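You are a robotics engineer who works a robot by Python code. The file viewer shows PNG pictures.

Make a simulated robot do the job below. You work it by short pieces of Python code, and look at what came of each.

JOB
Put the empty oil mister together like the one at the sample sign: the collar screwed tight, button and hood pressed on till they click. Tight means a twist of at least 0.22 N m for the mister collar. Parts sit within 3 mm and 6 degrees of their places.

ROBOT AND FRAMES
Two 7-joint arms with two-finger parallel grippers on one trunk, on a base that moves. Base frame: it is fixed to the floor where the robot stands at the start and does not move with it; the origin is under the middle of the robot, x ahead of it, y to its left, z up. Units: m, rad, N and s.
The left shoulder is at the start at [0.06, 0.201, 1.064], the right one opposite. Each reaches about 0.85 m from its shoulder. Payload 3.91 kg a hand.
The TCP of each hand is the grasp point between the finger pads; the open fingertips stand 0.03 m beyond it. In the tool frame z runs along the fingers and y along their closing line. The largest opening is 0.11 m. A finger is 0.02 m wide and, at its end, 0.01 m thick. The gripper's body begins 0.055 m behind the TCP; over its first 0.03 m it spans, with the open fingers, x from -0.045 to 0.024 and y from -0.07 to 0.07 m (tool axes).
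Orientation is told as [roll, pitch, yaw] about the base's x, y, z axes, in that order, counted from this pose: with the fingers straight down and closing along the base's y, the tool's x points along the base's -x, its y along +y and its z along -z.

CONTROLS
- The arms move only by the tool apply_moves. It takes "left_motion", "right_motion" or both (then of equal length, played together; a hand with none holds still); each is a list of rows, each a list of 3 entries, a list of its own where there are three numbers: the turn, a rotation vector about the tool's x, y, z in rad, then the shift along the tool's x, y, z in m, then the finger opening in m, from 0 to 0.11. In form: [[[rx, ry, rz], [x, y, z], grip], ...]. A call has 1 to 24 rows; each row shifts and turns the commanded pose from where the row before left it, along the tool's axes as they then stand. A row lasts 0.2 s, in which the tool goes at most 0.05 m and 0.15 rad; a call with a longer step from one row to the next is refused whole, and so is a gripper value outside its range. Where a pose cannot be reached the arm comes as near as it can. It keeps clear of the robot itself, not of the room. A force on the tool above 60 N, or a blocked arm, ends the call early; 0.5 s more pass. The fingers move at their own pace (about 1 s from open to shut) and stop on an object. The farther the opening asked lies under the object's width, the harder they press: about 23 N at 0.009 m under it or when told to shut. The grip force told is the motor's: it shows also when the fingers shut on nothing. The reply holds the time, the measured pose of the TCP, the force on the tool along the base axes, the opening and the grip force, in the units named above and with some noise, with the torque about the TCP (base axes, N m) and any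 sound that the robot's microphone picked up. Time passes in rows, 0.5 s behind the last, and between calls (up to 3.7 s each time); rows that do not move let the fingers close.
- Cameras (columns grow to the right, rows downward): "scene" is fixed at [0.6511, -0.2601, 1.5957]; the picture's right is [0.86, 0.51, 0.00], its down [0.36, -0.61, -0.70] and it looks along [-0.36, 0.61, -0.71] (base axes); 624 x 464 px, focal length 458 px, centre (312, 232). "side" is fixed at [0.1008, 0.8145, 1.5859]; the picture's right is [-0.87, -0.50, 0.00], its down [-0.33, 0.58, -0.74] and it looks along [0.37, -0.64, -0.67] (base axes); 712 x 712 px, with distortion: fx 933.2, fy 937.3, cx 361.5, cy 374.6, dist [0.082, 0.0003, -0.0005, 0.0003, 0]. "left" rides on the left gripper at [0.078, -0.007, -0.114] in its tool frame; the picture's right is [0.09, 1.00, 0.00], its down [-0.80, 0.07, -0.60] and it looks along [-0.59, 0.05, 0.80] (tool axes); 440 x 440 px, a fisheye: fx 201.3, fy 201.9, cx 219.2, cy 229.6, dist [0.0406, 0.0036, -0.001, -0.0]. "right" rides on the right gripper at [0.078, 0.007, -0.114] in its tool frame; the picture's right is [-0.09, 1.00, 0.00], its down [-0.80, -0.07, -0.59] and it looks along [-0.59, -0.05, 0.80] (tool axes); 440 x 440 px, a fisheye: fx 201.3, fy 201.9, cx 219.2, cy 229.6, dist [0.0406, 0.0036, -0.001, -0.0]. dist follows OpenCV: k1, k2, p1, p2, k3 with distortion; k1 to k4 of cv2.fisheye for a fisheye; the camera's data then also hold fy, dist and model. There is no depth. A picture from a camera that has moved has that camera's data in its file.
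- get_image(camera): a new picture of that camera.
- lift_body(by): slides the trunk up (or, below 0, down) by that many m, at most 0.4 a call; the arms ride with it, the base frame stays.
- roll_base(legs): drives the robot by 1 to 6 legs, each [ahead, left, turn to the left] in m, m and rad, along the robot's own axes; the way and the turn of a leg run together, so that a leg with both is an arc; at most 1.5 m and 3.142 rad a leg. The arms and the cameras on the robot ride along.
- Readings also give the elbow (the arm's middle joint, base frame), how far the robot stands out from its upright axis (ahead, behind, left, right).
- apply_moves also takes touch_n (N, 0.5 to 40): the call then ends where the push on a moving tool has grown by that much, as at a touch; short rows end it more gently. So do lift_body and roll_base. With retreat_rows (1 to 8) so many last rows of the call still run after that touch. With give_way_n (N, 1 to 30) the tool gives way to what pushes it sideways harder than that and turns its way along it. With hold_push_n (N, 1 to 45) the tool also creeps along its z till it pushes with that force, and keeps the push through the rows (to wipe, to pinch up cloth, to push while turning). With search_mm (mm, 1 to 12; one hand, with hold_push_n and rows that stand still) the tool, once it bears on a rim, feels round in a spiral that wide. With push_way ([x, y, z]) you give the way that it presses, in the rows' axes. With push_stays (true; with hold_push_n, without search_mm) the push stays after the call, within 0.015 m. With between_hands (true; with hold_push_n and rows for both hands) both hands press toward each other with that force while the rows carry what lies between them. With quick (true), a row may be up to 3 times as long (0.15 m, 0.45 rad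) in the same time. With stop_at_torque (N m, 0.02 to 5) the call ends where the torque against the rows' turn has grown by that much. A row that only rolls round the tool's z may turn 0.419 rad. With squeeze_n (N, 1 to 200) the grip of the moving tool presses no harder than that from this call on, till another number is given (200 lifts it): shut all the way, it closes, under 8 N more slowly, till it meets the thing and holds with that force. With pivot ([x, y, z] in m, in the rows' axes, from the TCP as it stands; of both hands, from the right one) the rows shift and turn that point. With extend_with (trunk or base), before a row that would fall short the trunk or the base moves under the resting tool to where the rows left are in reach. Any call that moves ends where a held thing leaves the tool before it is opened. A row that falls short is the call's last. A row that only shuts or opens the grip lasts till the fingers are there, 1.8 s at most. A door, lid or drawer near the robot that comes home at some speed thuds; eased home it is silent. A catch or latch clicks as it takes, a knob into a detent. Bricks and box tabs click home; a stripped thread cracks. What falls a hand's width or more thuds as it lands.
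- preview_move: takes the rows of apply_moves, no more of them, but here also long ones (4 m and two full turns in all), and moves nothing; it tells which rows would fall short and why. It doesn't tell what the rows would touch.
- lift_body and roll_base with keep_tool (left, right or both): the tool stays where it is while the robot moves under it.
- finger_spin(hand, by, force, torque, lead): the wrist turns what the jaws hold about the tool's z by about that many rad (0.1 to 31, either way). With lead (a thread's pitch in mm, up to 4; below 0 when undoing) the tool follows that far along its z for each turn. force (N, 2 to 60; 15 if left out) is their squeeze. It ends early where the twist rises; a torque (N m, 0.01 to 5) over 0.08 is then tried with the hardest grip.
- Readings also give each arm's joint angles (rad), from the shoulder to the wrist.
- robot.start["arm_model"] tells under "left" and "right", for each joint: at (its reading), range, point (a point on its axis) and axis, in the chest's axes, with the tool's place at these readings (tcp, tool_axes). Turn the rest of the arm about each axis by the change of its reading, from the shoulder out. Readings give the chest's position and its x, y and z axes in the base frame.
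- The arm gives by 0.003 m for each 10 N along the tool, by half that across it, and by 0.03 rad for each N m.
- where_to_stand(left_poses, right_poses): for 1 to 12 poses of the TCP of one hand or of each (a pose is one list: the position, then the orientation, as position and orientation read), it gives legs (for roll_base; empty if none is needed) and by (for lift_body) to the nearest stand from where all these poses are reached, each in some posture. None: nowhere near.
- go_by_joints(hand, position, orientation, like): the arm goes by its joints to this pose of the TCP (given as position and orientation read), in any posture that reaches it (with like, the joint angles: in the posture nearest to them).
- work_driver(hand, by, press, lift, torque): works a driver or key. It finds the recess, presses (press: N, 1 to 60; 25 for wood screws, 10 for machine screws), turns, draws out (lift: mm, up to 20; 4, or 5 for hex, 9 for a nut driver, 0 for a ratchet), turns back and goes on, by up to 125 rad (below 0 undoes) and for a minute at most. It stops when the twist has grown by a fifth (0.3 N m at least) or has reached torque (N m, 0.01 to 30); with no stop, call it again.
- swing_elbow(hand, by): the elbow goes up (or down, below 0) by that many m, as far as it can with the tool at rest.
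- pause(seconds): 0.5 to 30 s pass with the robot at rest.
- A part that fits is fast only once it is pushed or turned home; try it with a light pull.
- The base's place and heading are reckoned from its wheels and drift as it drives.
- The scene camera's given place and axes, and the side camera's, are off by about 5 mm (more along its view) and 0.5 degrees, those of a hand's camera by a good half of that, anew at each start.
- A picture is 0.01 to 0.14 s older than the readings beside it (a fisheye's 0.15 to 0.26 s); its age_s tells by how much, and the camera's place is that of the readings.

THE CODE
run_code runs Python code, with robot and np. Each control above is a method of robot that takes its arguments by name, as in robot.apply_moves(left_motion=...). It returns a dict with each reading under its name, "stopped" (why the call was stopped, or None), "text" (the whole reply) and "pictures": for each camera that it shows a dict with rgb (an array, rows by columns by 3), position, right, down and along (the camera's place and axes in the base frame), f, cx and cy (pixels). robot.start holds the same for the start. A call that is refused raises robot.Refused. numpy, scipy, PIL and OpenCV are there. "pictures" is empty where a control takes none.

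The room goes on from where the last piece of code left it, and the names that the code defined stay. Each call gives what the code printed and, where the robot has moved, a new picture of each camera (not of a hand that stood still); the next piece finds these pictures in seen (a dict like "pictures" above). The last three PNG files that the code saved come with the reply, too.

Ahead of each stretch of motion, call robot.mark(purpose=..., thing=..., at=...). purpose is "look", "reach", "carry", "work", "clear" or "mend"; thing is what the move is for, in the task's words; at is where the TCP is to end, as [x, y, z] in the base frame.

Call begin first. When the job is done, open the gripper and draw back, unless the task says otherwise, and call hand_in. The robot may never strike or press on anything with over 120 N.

Request:
begin()

```text
The code runs in /workdir/runs/start0.
t: 0.0
left_position: [0.2636, 0.3594, 1.2385]
left_orientation: [0.001, 0.003, 0.001]
left_force: [-0.8, -0.1, 0.2]
left_moment: [-0.02, 0.02, -0.01]
left_opening: 0.1102
left_grasp_force: 0.0
left_joint angles: [0.895, -0.358, 0.489, 1.578, -0.155, 1.735, -0.457]
left_elbow: [-0.0161, 0.2222, 1.3898]
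right_position: [0.305, 0.0468, 1.2185]
right_orientation: [0.001, 0.0, 0.0]
right_force: [-0.3, 0.3, -0.5]
right_moment: [0.0, 0.0, -0.02]
right_opening: 0.11
right_grasp_force: 0.1
right_joint angles: [-1.147, 0.389, -0.25, 1.384, -0.12, 1.655, 0.908]
right_elbow: [0.1123, -0.1997, 1.3938]
trunk travel left (down, up): [-0.508, 0.082]
robot x, y, heading: [-0.0014, -0.0004, 0.001]
stands out: [0.358, 0.287, 0.43, 0.293]
chest position: [0.001, 0.0005, 1.0632]
chest axes: [[1.0, 0.0, -0.0008], [0.0, 1.0, -0.0007], [0.0008, 0.0007, 1.0]]
at 0 s; pictures: scene, right, left, side
```

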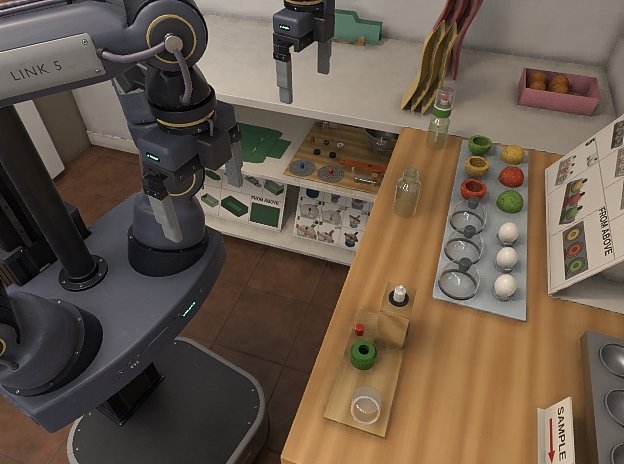

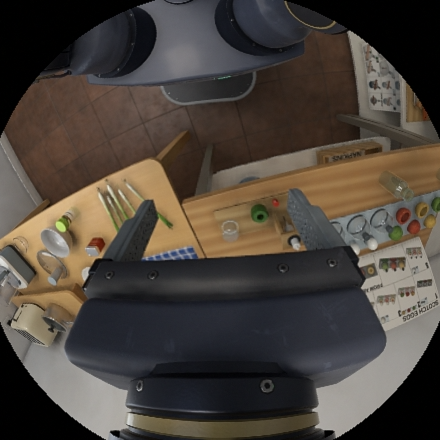

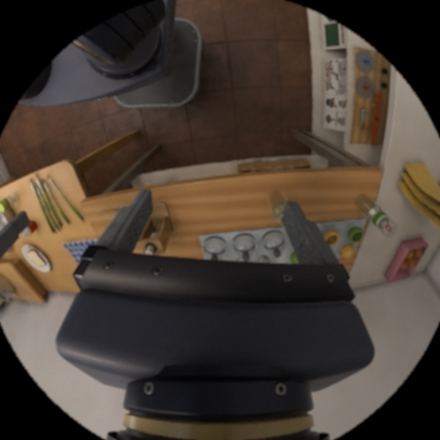

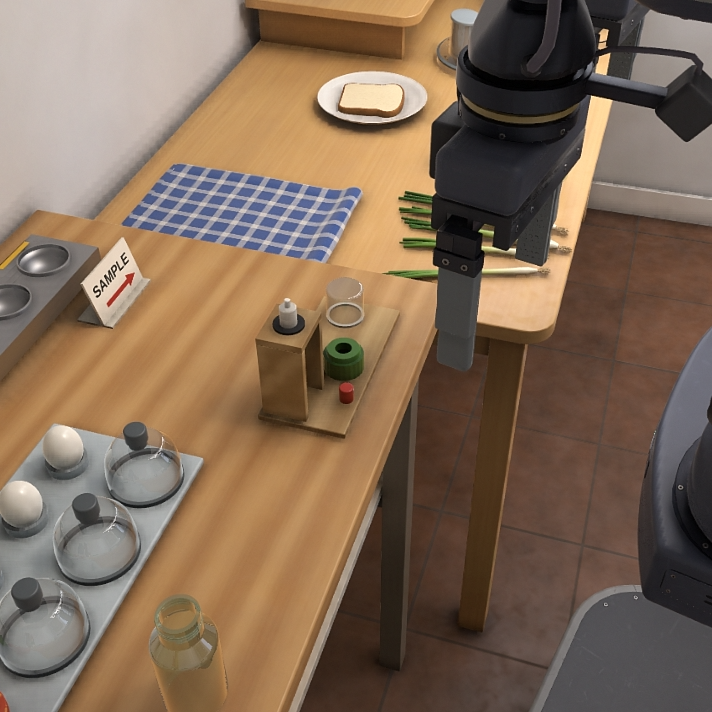

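```python
import numpy as np, cv2, os
from PIL import Image
print(robot.start.keys())
P=robot.start['pictures']
for k,v in P.items():
    print(k,{a:(b if a!='rgb' else b.shape) for a,b in v.items()})
def crop(p,x0,y0,x1,y1,s,name):
    im=p['rgb'] if isinstance(p,dict) else p
    c=im[y0:y1,x0:x1]
    c=cv2.resize(c,None,fx=s,fy=s,interpolation=cv2.INTER_CUBIC)
    Image.fromarray(c).save(name)
crop(P['scene'],310,260,450,450,6,'a.png')
crop(P['scene'],380,60,480,230,6,'b.png')
crop(P['side'],240,260,420,450,6,'c.png')
print(robot.start['arm_model'])
```

```text
dict_keys(['stopped', 'text', 't', 'left_position', 'left_orientation', 'left_force', 'left_moment', 'left_opening', 'left_grasp_force', 'left_joint angles', 'left_elbow', 'right_position', 'right_orientation', 'right_force', 'right_moment', 'right_opening', 'right_grasp_force', 'right_joint angles', 'right_elbow', 'trunk travel left (down, up)', 'robot x, y, heading', 'stands out', 'chest position', 'chest axes', 'pictures', 'arm_model'])
scene {'position': array([ 0.6511, -0.2601,  1.5957]), 'right': array([0.86  , 0.5102, 0.    ]), 'down': array([ 0.3619, -0.6101, -0.7049]), 'along': array([-0.3596,  0.6062, -0.7093]), 'f': 457.8, 'cx': 312.0, 'cy': 232.0, 'age_s': 0.046, 'rgb': (464, 624, 3)}
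right {'position': array([0.2276, 0.0548, 1.333 ]), 'right': array([8.700e-02, 9.962e-01, 3.000e-04]), 'down': array([ 0.8016, -0.0702,  0.5938]), 'along': array([ 0.5915, -0.0514, -0.8047]), 'f': 201.3, 'cx': 219.2, 'cy': 229.6, 'fy': 201.9, 'dist': array([ 0.0406,  0.0036, -0.001 , -0.    ]), 'model': 'fisheye', 'age_s': 0.193, 'rgb': (440, 440, 3)}
left {'position': array([0.1844, 0.3527, 1.3517]), 'right': array([-0.088 ,  0.9961, -0.0011]), 'down': array([0.8008, 0.0715, 0.5946]), 'along': array([ 0.5924,  0.0514, -0.804 ]), 'f': 201.3, 'cx': 219.2, 'cy': 229.6, 'fy': 201.9, 'dist': array([ 0.0406,  0.0036, -0.001 , -0.    ]), 'model': 'fisheye', 'age_s': 0.209, 'rgb': (440, 440, 3)}
side {'position': array([0.1008, 0.8145, 1.5859]), 'right': array([-0.8681, -0.4963,  0.    ]), 'down': array([-0.334 ,  0.5842, -0.7397]), 'along': array([ 0.3671, -0.6422, -0.6729]), 'f': 933.2, 'cx': 361.5, 'cy': 374.6, 'fy': 937.3, 'dist': array([ 0.082 ,  0.0003, -0.0005,  0.0003,  0.    ]), 'model': 'radial', 'age_s': 0.032, 'rgb': (712, 712, 3)}
{'left': {'at': [0.89466, -0.35762, 0.48887, 1.57708, -0.15551, 1.73538, -0.4571], 'range': [[-2.25147, 2.25147], [-1.46608, 2.05949], [-2.56563, 2.56563], [0.03491, 2.6529], [-2.86234, 2.86234], [-2.00713, 2.00713], [-3.00197, 3.00197]], 'point': [[0.0593, 0.1456, -0.1508], [0.0592, 0.2007, 0.0004], [0.0369, 0.2072, 0.0991], [-0.0151, 0.2223, 0.3294], [0.0733, 0.2658, 0.3459], [0.261, 0.3581, 0.3808], [0.2611, 0.3582, 0.3108]], 'axis': [[-0.0007, 0.3422, 0.9396], [-0.7798, 0.588, -0.2148], [0.2198, -0.064, -0.9734], [-0.4132, 0.8978, -0.1523], [-0.8851, -0.4353, -0.1648], [-0.4414, 0.8973, 0.0004], [-0.0006, -0.0008, 1.0]], 'slides': [False, False, False, False, False, False, False], 'tcp': [0.2612, 0.3583, 0.1758], 'tool_axes': [[-1.0,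 0.0, -0.0006], [0.0, 1.0, 0.0008], [0.0006, 0.0008, -1.0]]}, 'right': {'at': [-1.14633, 0.38903, -0.24993, 1.38457, -0.12078, 1.65527, 0.90792], 'range': [[-2.25147, 2.25147], [-1.46608, 2.05949], [-2.56563, 2.56563], [0.03491, 2.6529], [-2.86234, 2.86234], [-2.00713, 2.00713], [-3.00197, 3.00197]], 'point': [[0.0593, -0.1469, -0.151], [0.0592, -0.2021, 0.0001], [0.0749, -0.2015, 0.1003], [0.1117, -0.1999, 0.334], [0.1729, -0.1215, 0.3426], [0.303, 0.0451, 0.3607], [0.3031, 0.0452, 0.2907]], 'axis': [[0.0007, 0.3436, -0.9391], [-0.9114, 0.3867, 0.1408], [0.1554, 0.0066, 0.9878], [-0.7888, 0.6028, 0.12], [0.6132, 0.7853, 0.0856], [-0.7882, 0.6154, 0.0], [0.0007, 0.0009, -1.0]], 'slides': [False, False, False, False, False, False, False], 'tcp': [0.3032, 0.0453, 0.1557], 'tool_axes': [[-1.0, 0.0001, -0.0007], [0.0001, 1.0, 0.0009], [0.0007, 0.0009, -1.0]]}}
at 0 s; pictures: a.png, b.png, c.png
```

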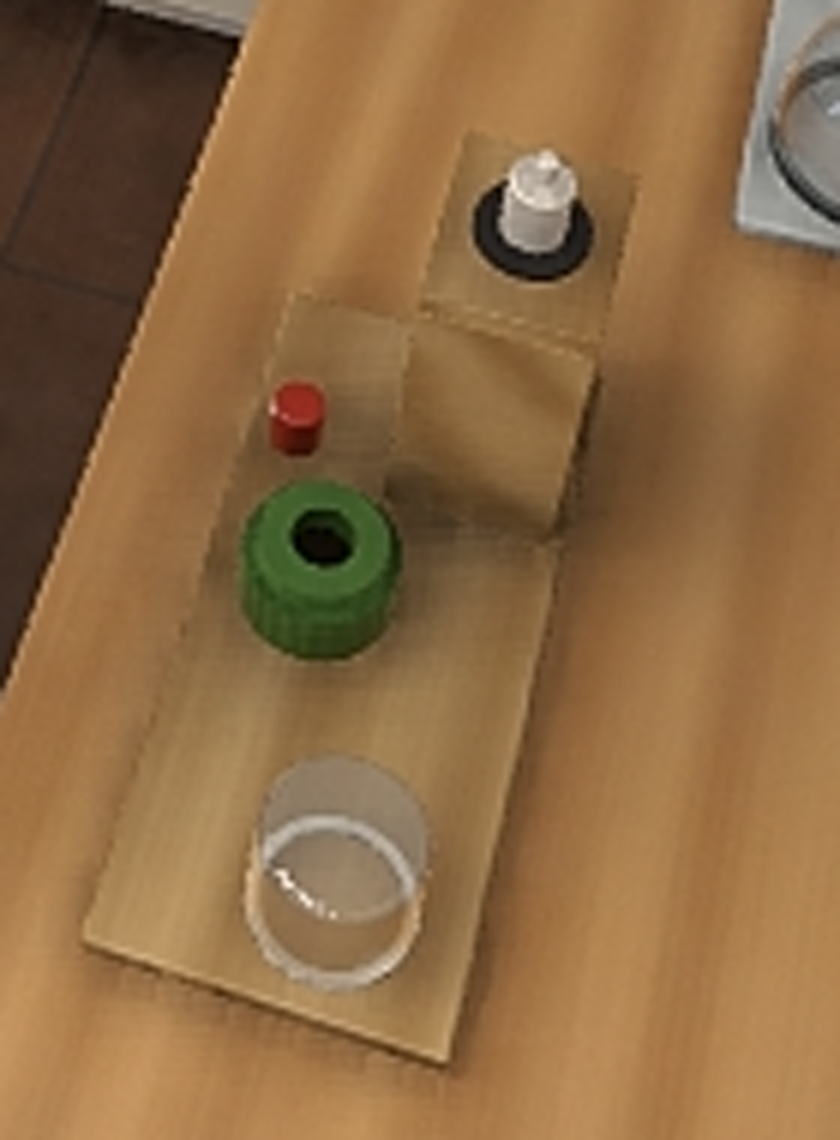

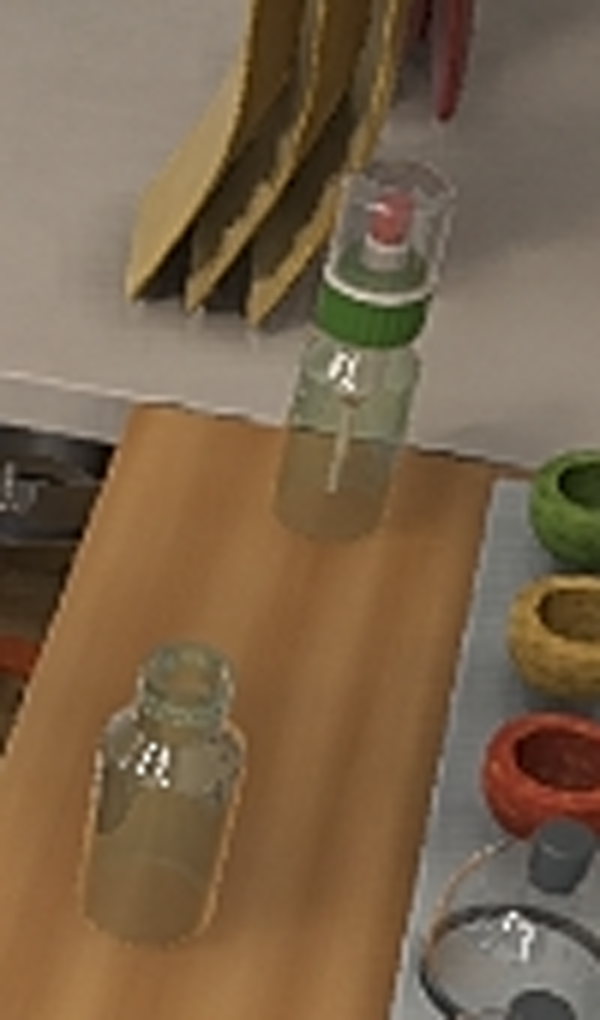

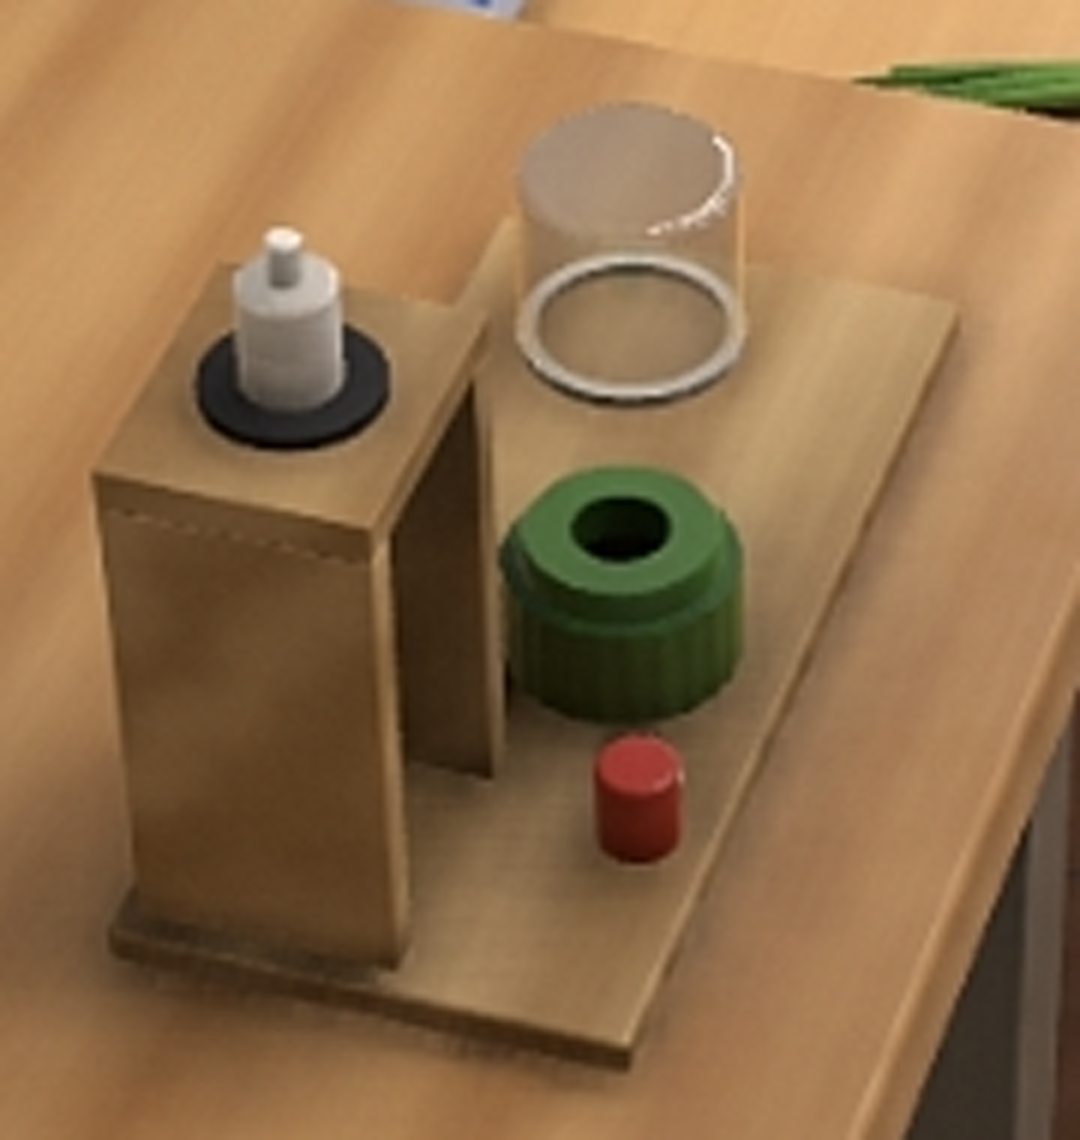

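```python
from scipy.spatial.transform import Rotation as Rot
from scipy.optimize import least_squares
def avg(cam,n=6):
    ims=[];p=None
    for i in range(n):
        r=robot.get_image(camera=cam); p=r['pictures'][cam]; ims.append(p['rgb'].astype(np.float32))
    p=dict(p); p['rgb']=np.clip(np.mean(ims,0)+0.5,0,255).astype(np.uint8); p['sd']=np.std(ims,0).mean()
    return p
def Rc(p): return np.array([p['right'],p['down'],p['along']])
def proj(p,X):
    X=np.atleast_2d(X).astype(float); c=(X-p['position'])@Rc(p).T
    fx=p['f']; fy=p.get('fy',fx); m=p.get('model')
    if m=='fisheye':
        r=np.hypot(c[:,0],c[:,1]); th=np.arctan2(r,c[:,2]); k=p['dist']
        td=th*(1+k[0]*th**2+k[1]*th**4+k[2]*th**6+k[3]*th**8); s=td/np.maximum(r,1e-12)
        x=c[:,0]*s;y=c[:,1]*s
    else:
        x=c[:,0]/c[:,2];y=c[:,1]/c[:,2]
        if m=='radial':
            k1,k2,p1,p2,k3=p['dist']; r2=x*x+y*y; d=1+k1*r2+k2*r2**2+k3*r2**3
            x,y=x*d+2*p1*x*y+p2*(r2+2*x*x), y*d+p1*(r2+2*y*y)+2*p2*x*y
    return np.c_[fx*x+p['cx'],fy*y+p['cy']]
def ray(p,u,v):
    fx=p['f']; fy=p.get('fy',fx); m=p.get('model')
    x=(u-p['cx'])/fx;y=(v-p['cy'])/fy
    if m=='fisheye':
        td=np.hypot(x,y);th=td;k=p['dist']
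        for i in range(20): th=td/(1+k[0]*th**2+k[1]*th**4+k[2]*th**6+k[3]*th**8)
        d=np.array([x/td*np.sin(th),y/td*np.sin(th),np.cos(th)])
    else:
        if m=='radial':
            q=cv2.undistortPoints(np.array([[[x,y]]],float),np.eye(3),np.array(p['dist'],float)); x,y=q[0,0]
        d=np.array([x,y,1.])
    d=d@Rc(p); return d/np.linalg.norm(d)
def tri(obs):
    A=np.zeros((3,3));b=np.zeros(3)
    for p,u,v in obs:
        d=ray(p,u,v);M=np.eye(3)-np.outer(d,d);A+=M;b+=M@p['position']
    X=np.linalg.solve(A,b)
    return X,[np.round(proj(p,X)[0]-[u,v],1) for p,u,v in obs]
def onz(p,u,v,z):
    d=ray(p,u,v);return p['position']+d*(z-p['position'][2])/d[2]
S0={c:avg(c) for c in ['scene','side','left','right']}
print({c:S0[c]['sd'] for c in S0})
sc=S0['scene'];sd=S0['side']
def A_(x,y,x0,y0,s): return (x0+(x+0.5)/s-0.5,y0+(y+0.5)/s-0.5)
pairs={'stem top':((546,157),(283,238)),'button top':((298,402),(638,763)),'collar top':((323,537),(620,529)),'hood top':((345,838),(630,170)),'hood bot':((333,903),(631,327)),
'tray c1':((85,938),(958,303)),'tray c2':((292,293),(630,1045)),'stand c':((467,131),(374,530)),'stand c2':((638,175),(95,473)),'flange':((533,229),(292,380))}
for k,(a,b) in pairs.items():
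    print(k,*tri([(sc,*A_(*a,310,260,6)),(sd,*A_(*b,240,260,6))]))
print('bottle top',tri([(sc,*A_(188,675,380,60,6)),(sd,178,612)]))
crop(S0['left'],180,140,440,300,5,'a.png')
crop(S0['right'],180,140,440,300,5,'b.png')
crop(sd,120,570,260,712,7,'c.png')
```

```text
{'scene': np.float32(0.6632814), 'side': np.float32(0.70339864), 'left': np.float32(2.6597347), 'right': np.float32(3.7015448)}
stem top [0.53774988 0.20620989 1.01066832] [array([-1.5,  0.1]), array([-2.3, -0.5])]
button top [0.4872765  0.17777996 0.8910447 ] [array([-1.4, -0. ]), array([-2.3, -0.2])]
collar top [0.51623645 0.13439203 0.90217249] [array([-1.3,  0. ]), array([-2. , -0.2])]
hood top [0.5620547  0.05216642 0.91463471] [array([-1.3,  0. ]), array([-1.6, -0.2])]
hood bot [0.56214025 0.05247523 0.8752769 ] [array([-1.2,  0. ]), array([-1.6, -0.2])]
tray c1 [0.50930235 0.01113046 0.87361019] [array([-1.4, -0.1]), array([-1.8, -0.1])]
tray c2 [0.46254867 0.22446923 0.87241235] [array([-1.7, -0. ]), array([-3. , -0.3])]
stand c [0.50746507 0.22979341 0.97714645] [array([-1.9,  0.1]), array([-3.2, -0.5])]
stand c2 [0.55594304 0.24019309 0.97692605] [array([-1.7,  0.2]), array([-2.7, -0.6])]
flange [0.53846244 0.20573777 0.97962326] [array([-1.6,  0.1]), array([-2.5, -0.5])]
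bottle top (array([0.42597128, 0.53378341, 0.97773111]), [array([-2.2,  0.3]), array([-6.2, -1.2])])
at 0 s; pictures: a.png, b.png, c.png
```

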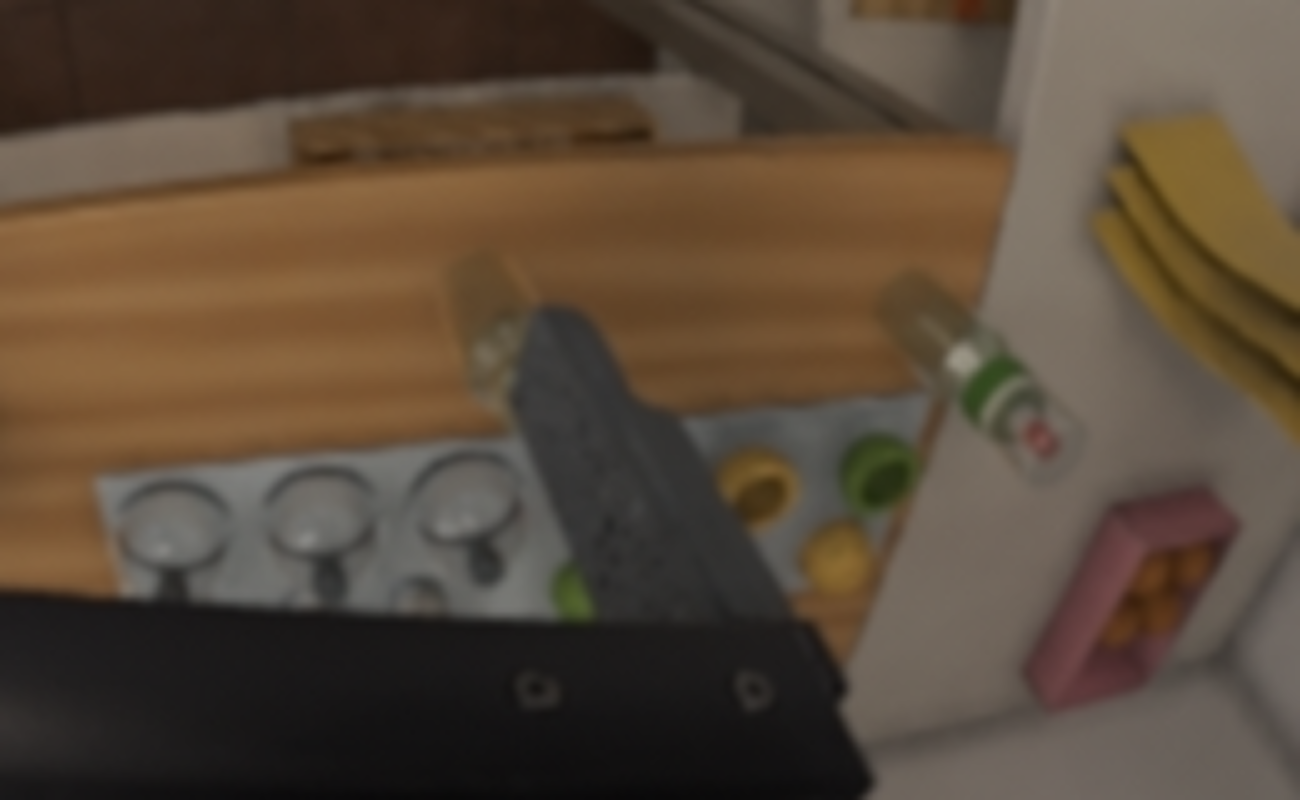

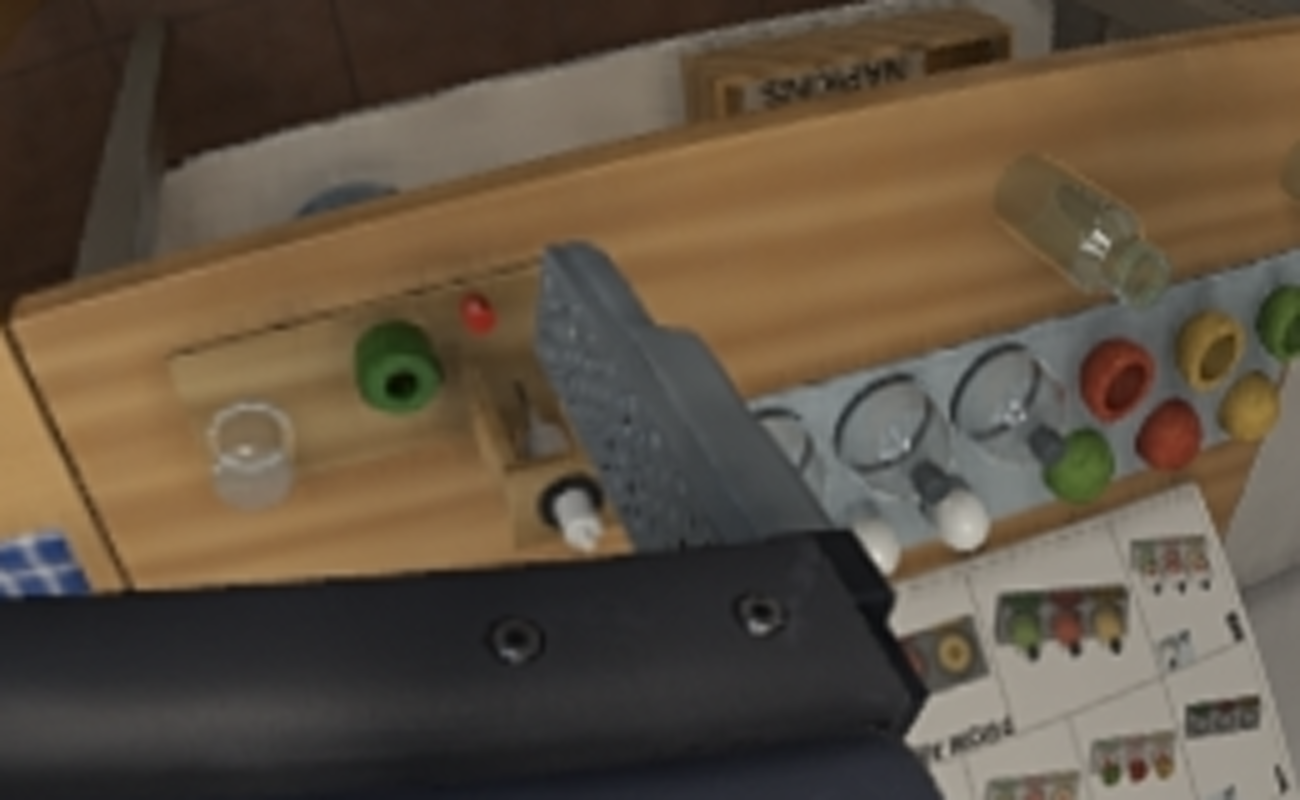

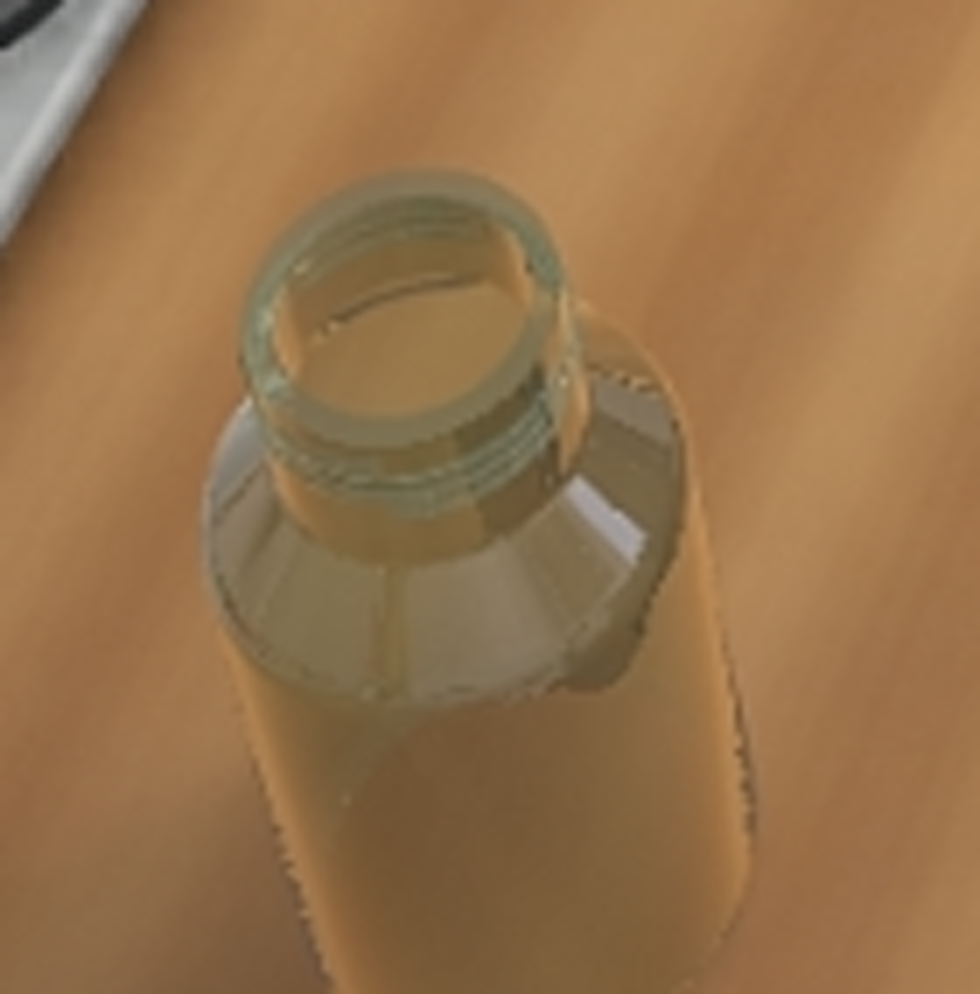

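```python
crop(sd,410,0,712,400,3,'a.png')
crop(sc,120,0,360,260,4,'b.png')
crop(S0['left'],0,0,440,440,2.5,'c.png')
for n,(u,v) in {'sample base':(435.3,143.5),'bottle base':(404.5,209.5),'tab corner near':(281,457),'tab corner far':(402,127),'egg tray c':(433,295),'egg tray far':(462,140)}.items():
    print(n,onz(sc,u,v,0.866))
print(tri([(sc,433,295),(sd,203,458)]))
print('shelf floor',onz(sc,350,265,0.0),onz(sc,225,237,0.0),onz(sc,90,146,0.0))
L=S0['left']
print('shelf L',onz(L,312,140,0.05),onz(L,308,20,0.05),onz(L,395,40,0.86),onz(L,383,160,0.86))
print('base corners',onz(L,198,98,0.25),onz(L,120,103,0.25),onz(L,198,25,0.25))
```

```text
sample base [0.39904798 0.83700636 0.866     ]
bottle base [0.43086591 0.53948941 0.866     ]
tab corner near [ 0.4852411  -0.07224037  0.866     ]
tab corner far [0.28662006 0.86775413 0.866     ]
egg tray c [0.57644464 0.33456275 0.866     ]
egg tray far [0.45757508 0.89166942 0.866     ]
(array([0.57343027, 0.3264847 , 0.87239053]), [array([-2.3,  0.3]), array([-4.2, -1. ])])
shelf floor [0.1008158 1.0090738 0.       ] [-5.04129159e-01  8.58402036e-01  2.22044605e-16] [-1.68519531  1.04936325  0.        ]
shelf L [0.35141046 0.98643126 0.05      ] [-0.41176717  0.81811661  0.05      ] [-0.09335357  0.7797241   0.86      ] [0.24779717 0.84666571 0.86      ]
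base corners [0.18753423 0.24454825 0.25      ] [ 0.20713913 -0.1790618   0.25      ] [-0.1938043   0.21698816  0.25      ]
at 0 s; pictures: a.png, b.png, c.png
```

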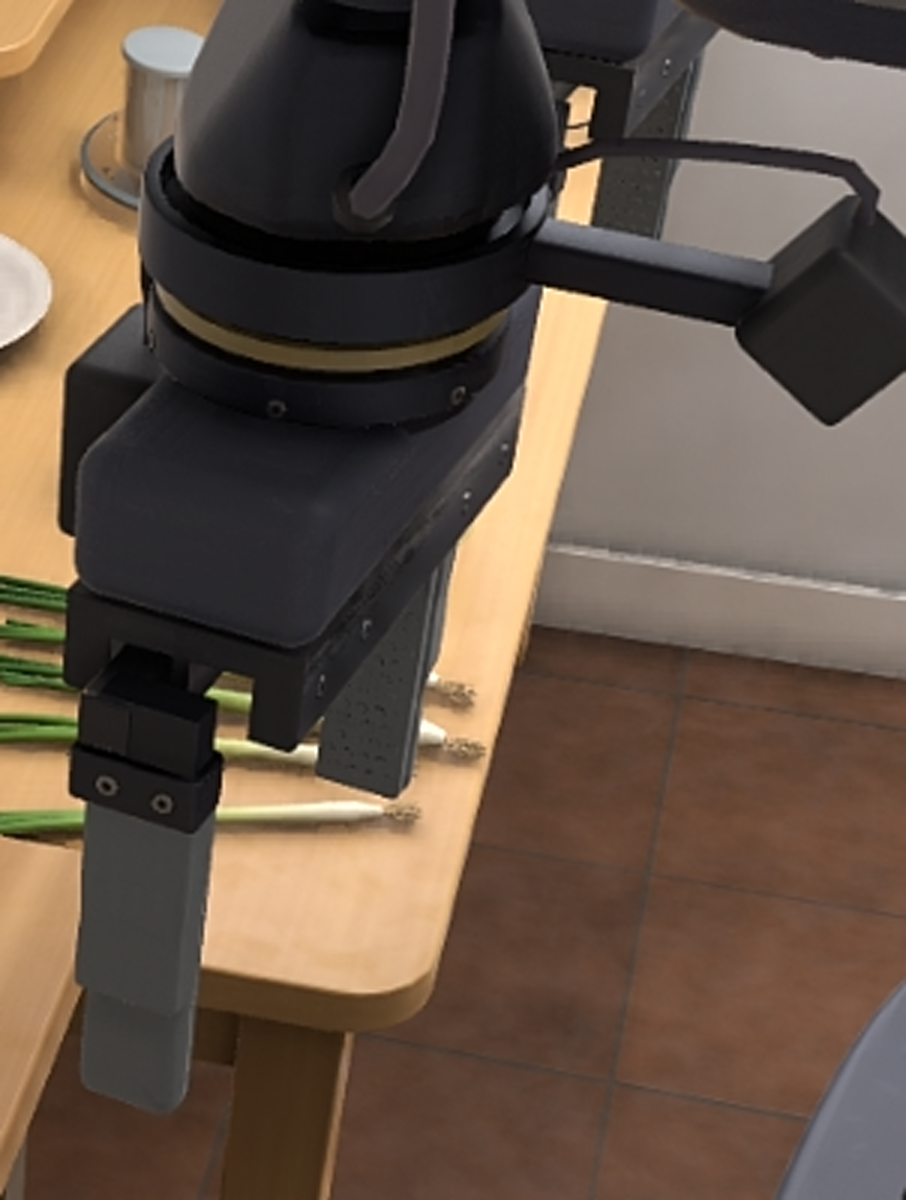

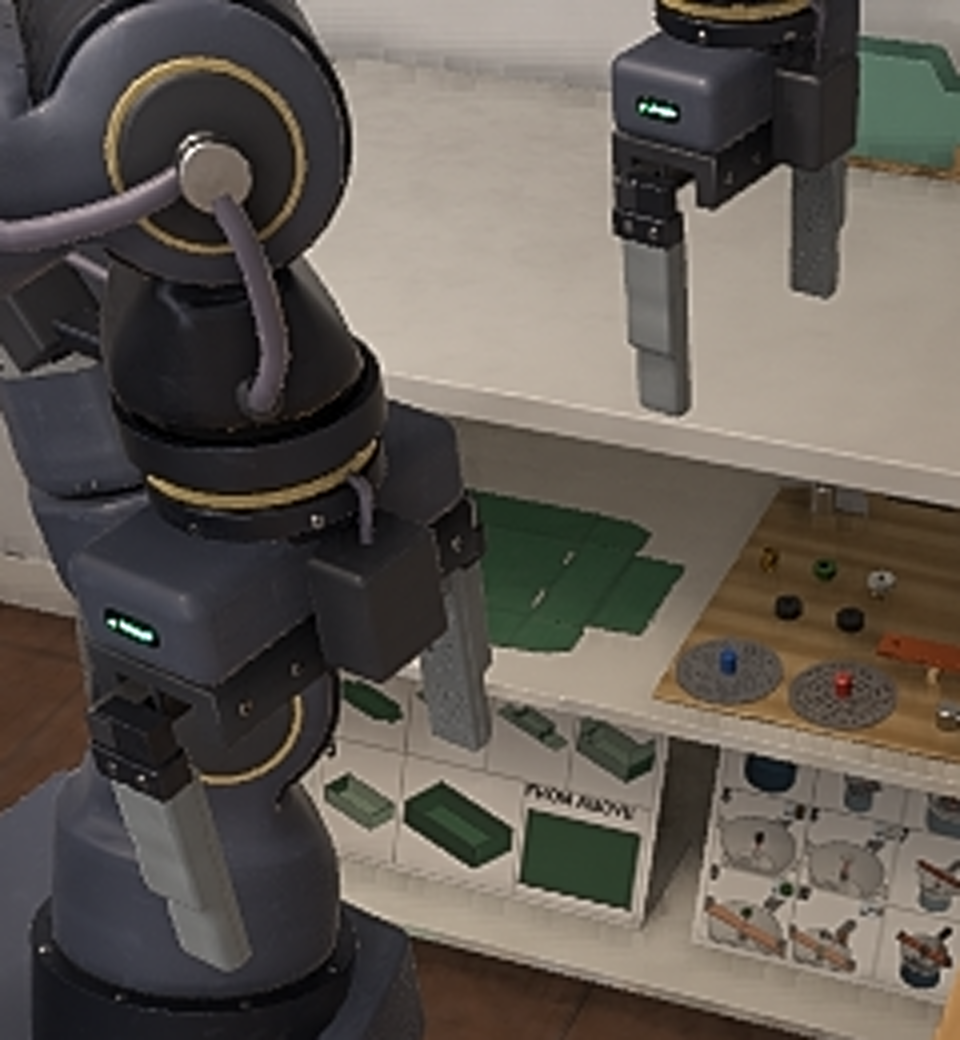

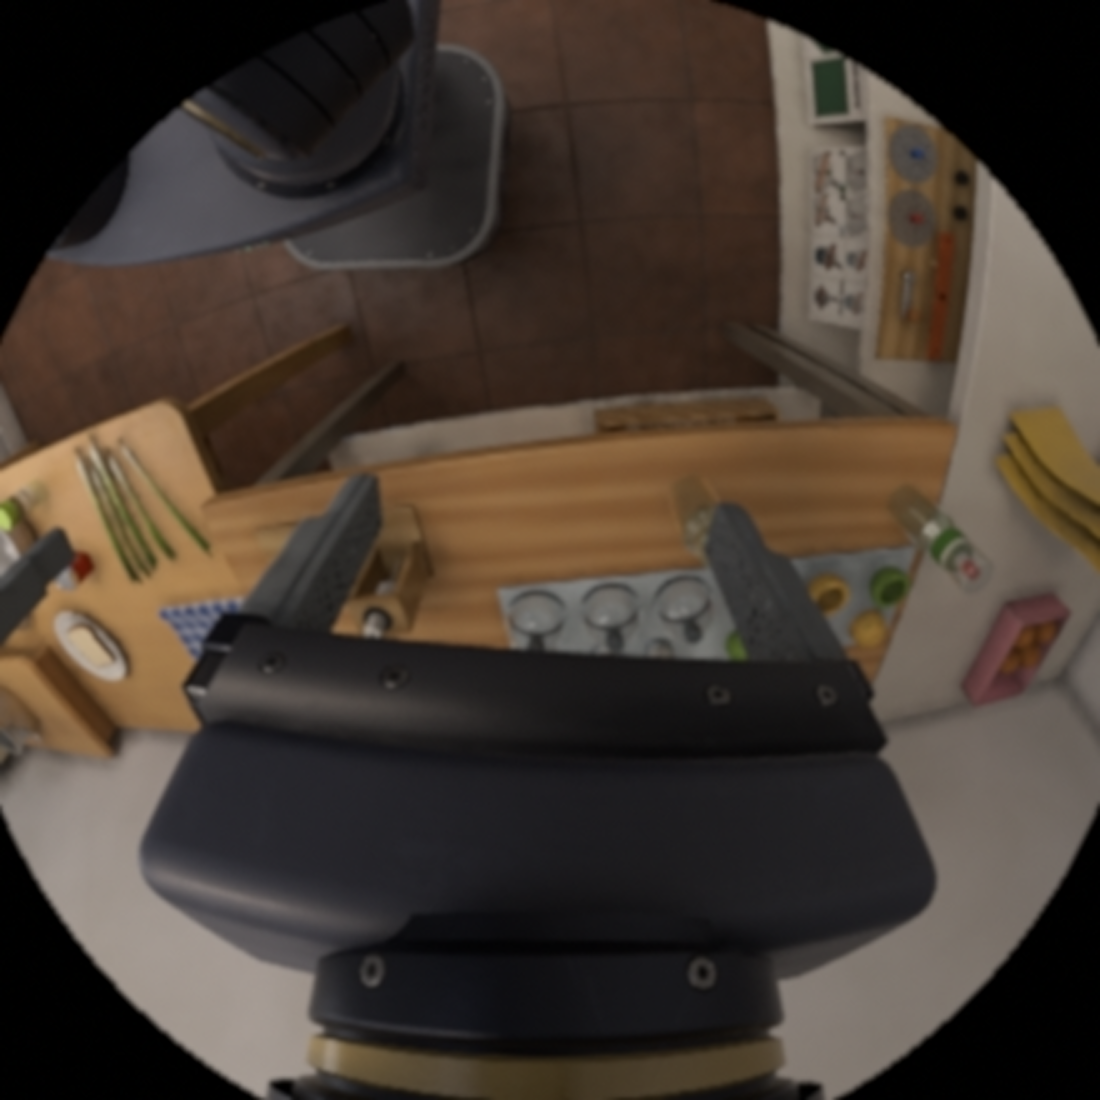

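```python
R0=np.diag([-1.,1,-1])
def Rtool(o): return Rot.from_euler('xyz',o).as_matrix()@R0
def ori(R): return Rot.from_matrix(R@R0.T).as_euler('xyz')
st=robot.start
def pose(r,h): return np.array(r[h+'_position'],float),Rtool(r[h+'_orientation'])
def view(p,x0,y0,x1,y1,s,name=None,lines=[],pts=[],grid=0,gain=1.0):
    im=p['rgb'][y0:y1,x0:x1]
    c=cv2.resize(im,None,fx=s,fy=s,interpolation=cv2.INTER_CUBIC)
    c=np.ascontiguousarray(np.clip(c.astype(float)*gain,0,255).astype(np.uint8))
    T=lambda q:((np.asarray(q)-[x0,y0]+0.5)*s-0.5)
    for l in lines:
        col=(0,255,255)
        if isinstance(l,tuple): l,col=l
        q=T(proj(p,l)); cv2.polylines(c,[np.round(q*16).astype(np.int32)],False,col,1,cv2.LINE_AA,4)
    for X in pts:
        q=T(proj(p,X))[0]; cv2.drawMarker(c,(int(round(q[0])),int(round(q[1]))),(255,0,255),cv2.MARKER_CROSS,9,1)
    if grid:
        for x in range((x0//grid+1)*grid,x1,grid):
            q=int(T([x,0])[0]); cv2.line(c,(q,0),(q,8),(255,255,0),1); cv2.putText(c,str(x),(q-12,20),0,0.4,(255,255,0),1)
        for y in range((y0//grid+1)*grid,y1,grid):
            q=int(T([0,y])[1]); cv2.line(c,(0,q),(8,q),(255,255,0),1); cv2.putText(c,str(y),(10,q+4),0,0.4,(255,255,0),1)
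    if name: Image.fromarray(c).save(name)
    return c
def fingers(r,h):
    t,R=pose(r,h);w=r[h+'_opening']/2;out=[]
    for s in(1,-1):
        out.append(np.array([[.01,s*w,-.03],[.01,s*w,.03],[-.01,s*w,.03],[-.01,s*w,-.03]])@R.T+t)
        out.append((np.array([[.01,s*(w+.01),.0],[.01,s*(w+.01),.03],[-.01,s*(w+.01),.03],[-.01,s*(w+.01),0]])@R.T+t,(255,255,0)))
    return out
F=fingers(st,'left')+fingers(st,'right')
a=view(sd,420,190,580,390,5,'a.png',F,grid=20,gain=1.4)
b=view(sc,130,30,350,260,5,'b.png',F,grid=20,gain=1.4)
c1=view(S0['left'],90,170,350,280,5,None,F,grid=20,gain=1.5);c2=view(S0['right'],90,170,350,280,5,None,F,grid=20,gain=1.5)
Image.fromarray(np.vstack([c1,c2])).save('c.png')
```

```text
at 0 s; pictures: a.png, b.png, c.png
```

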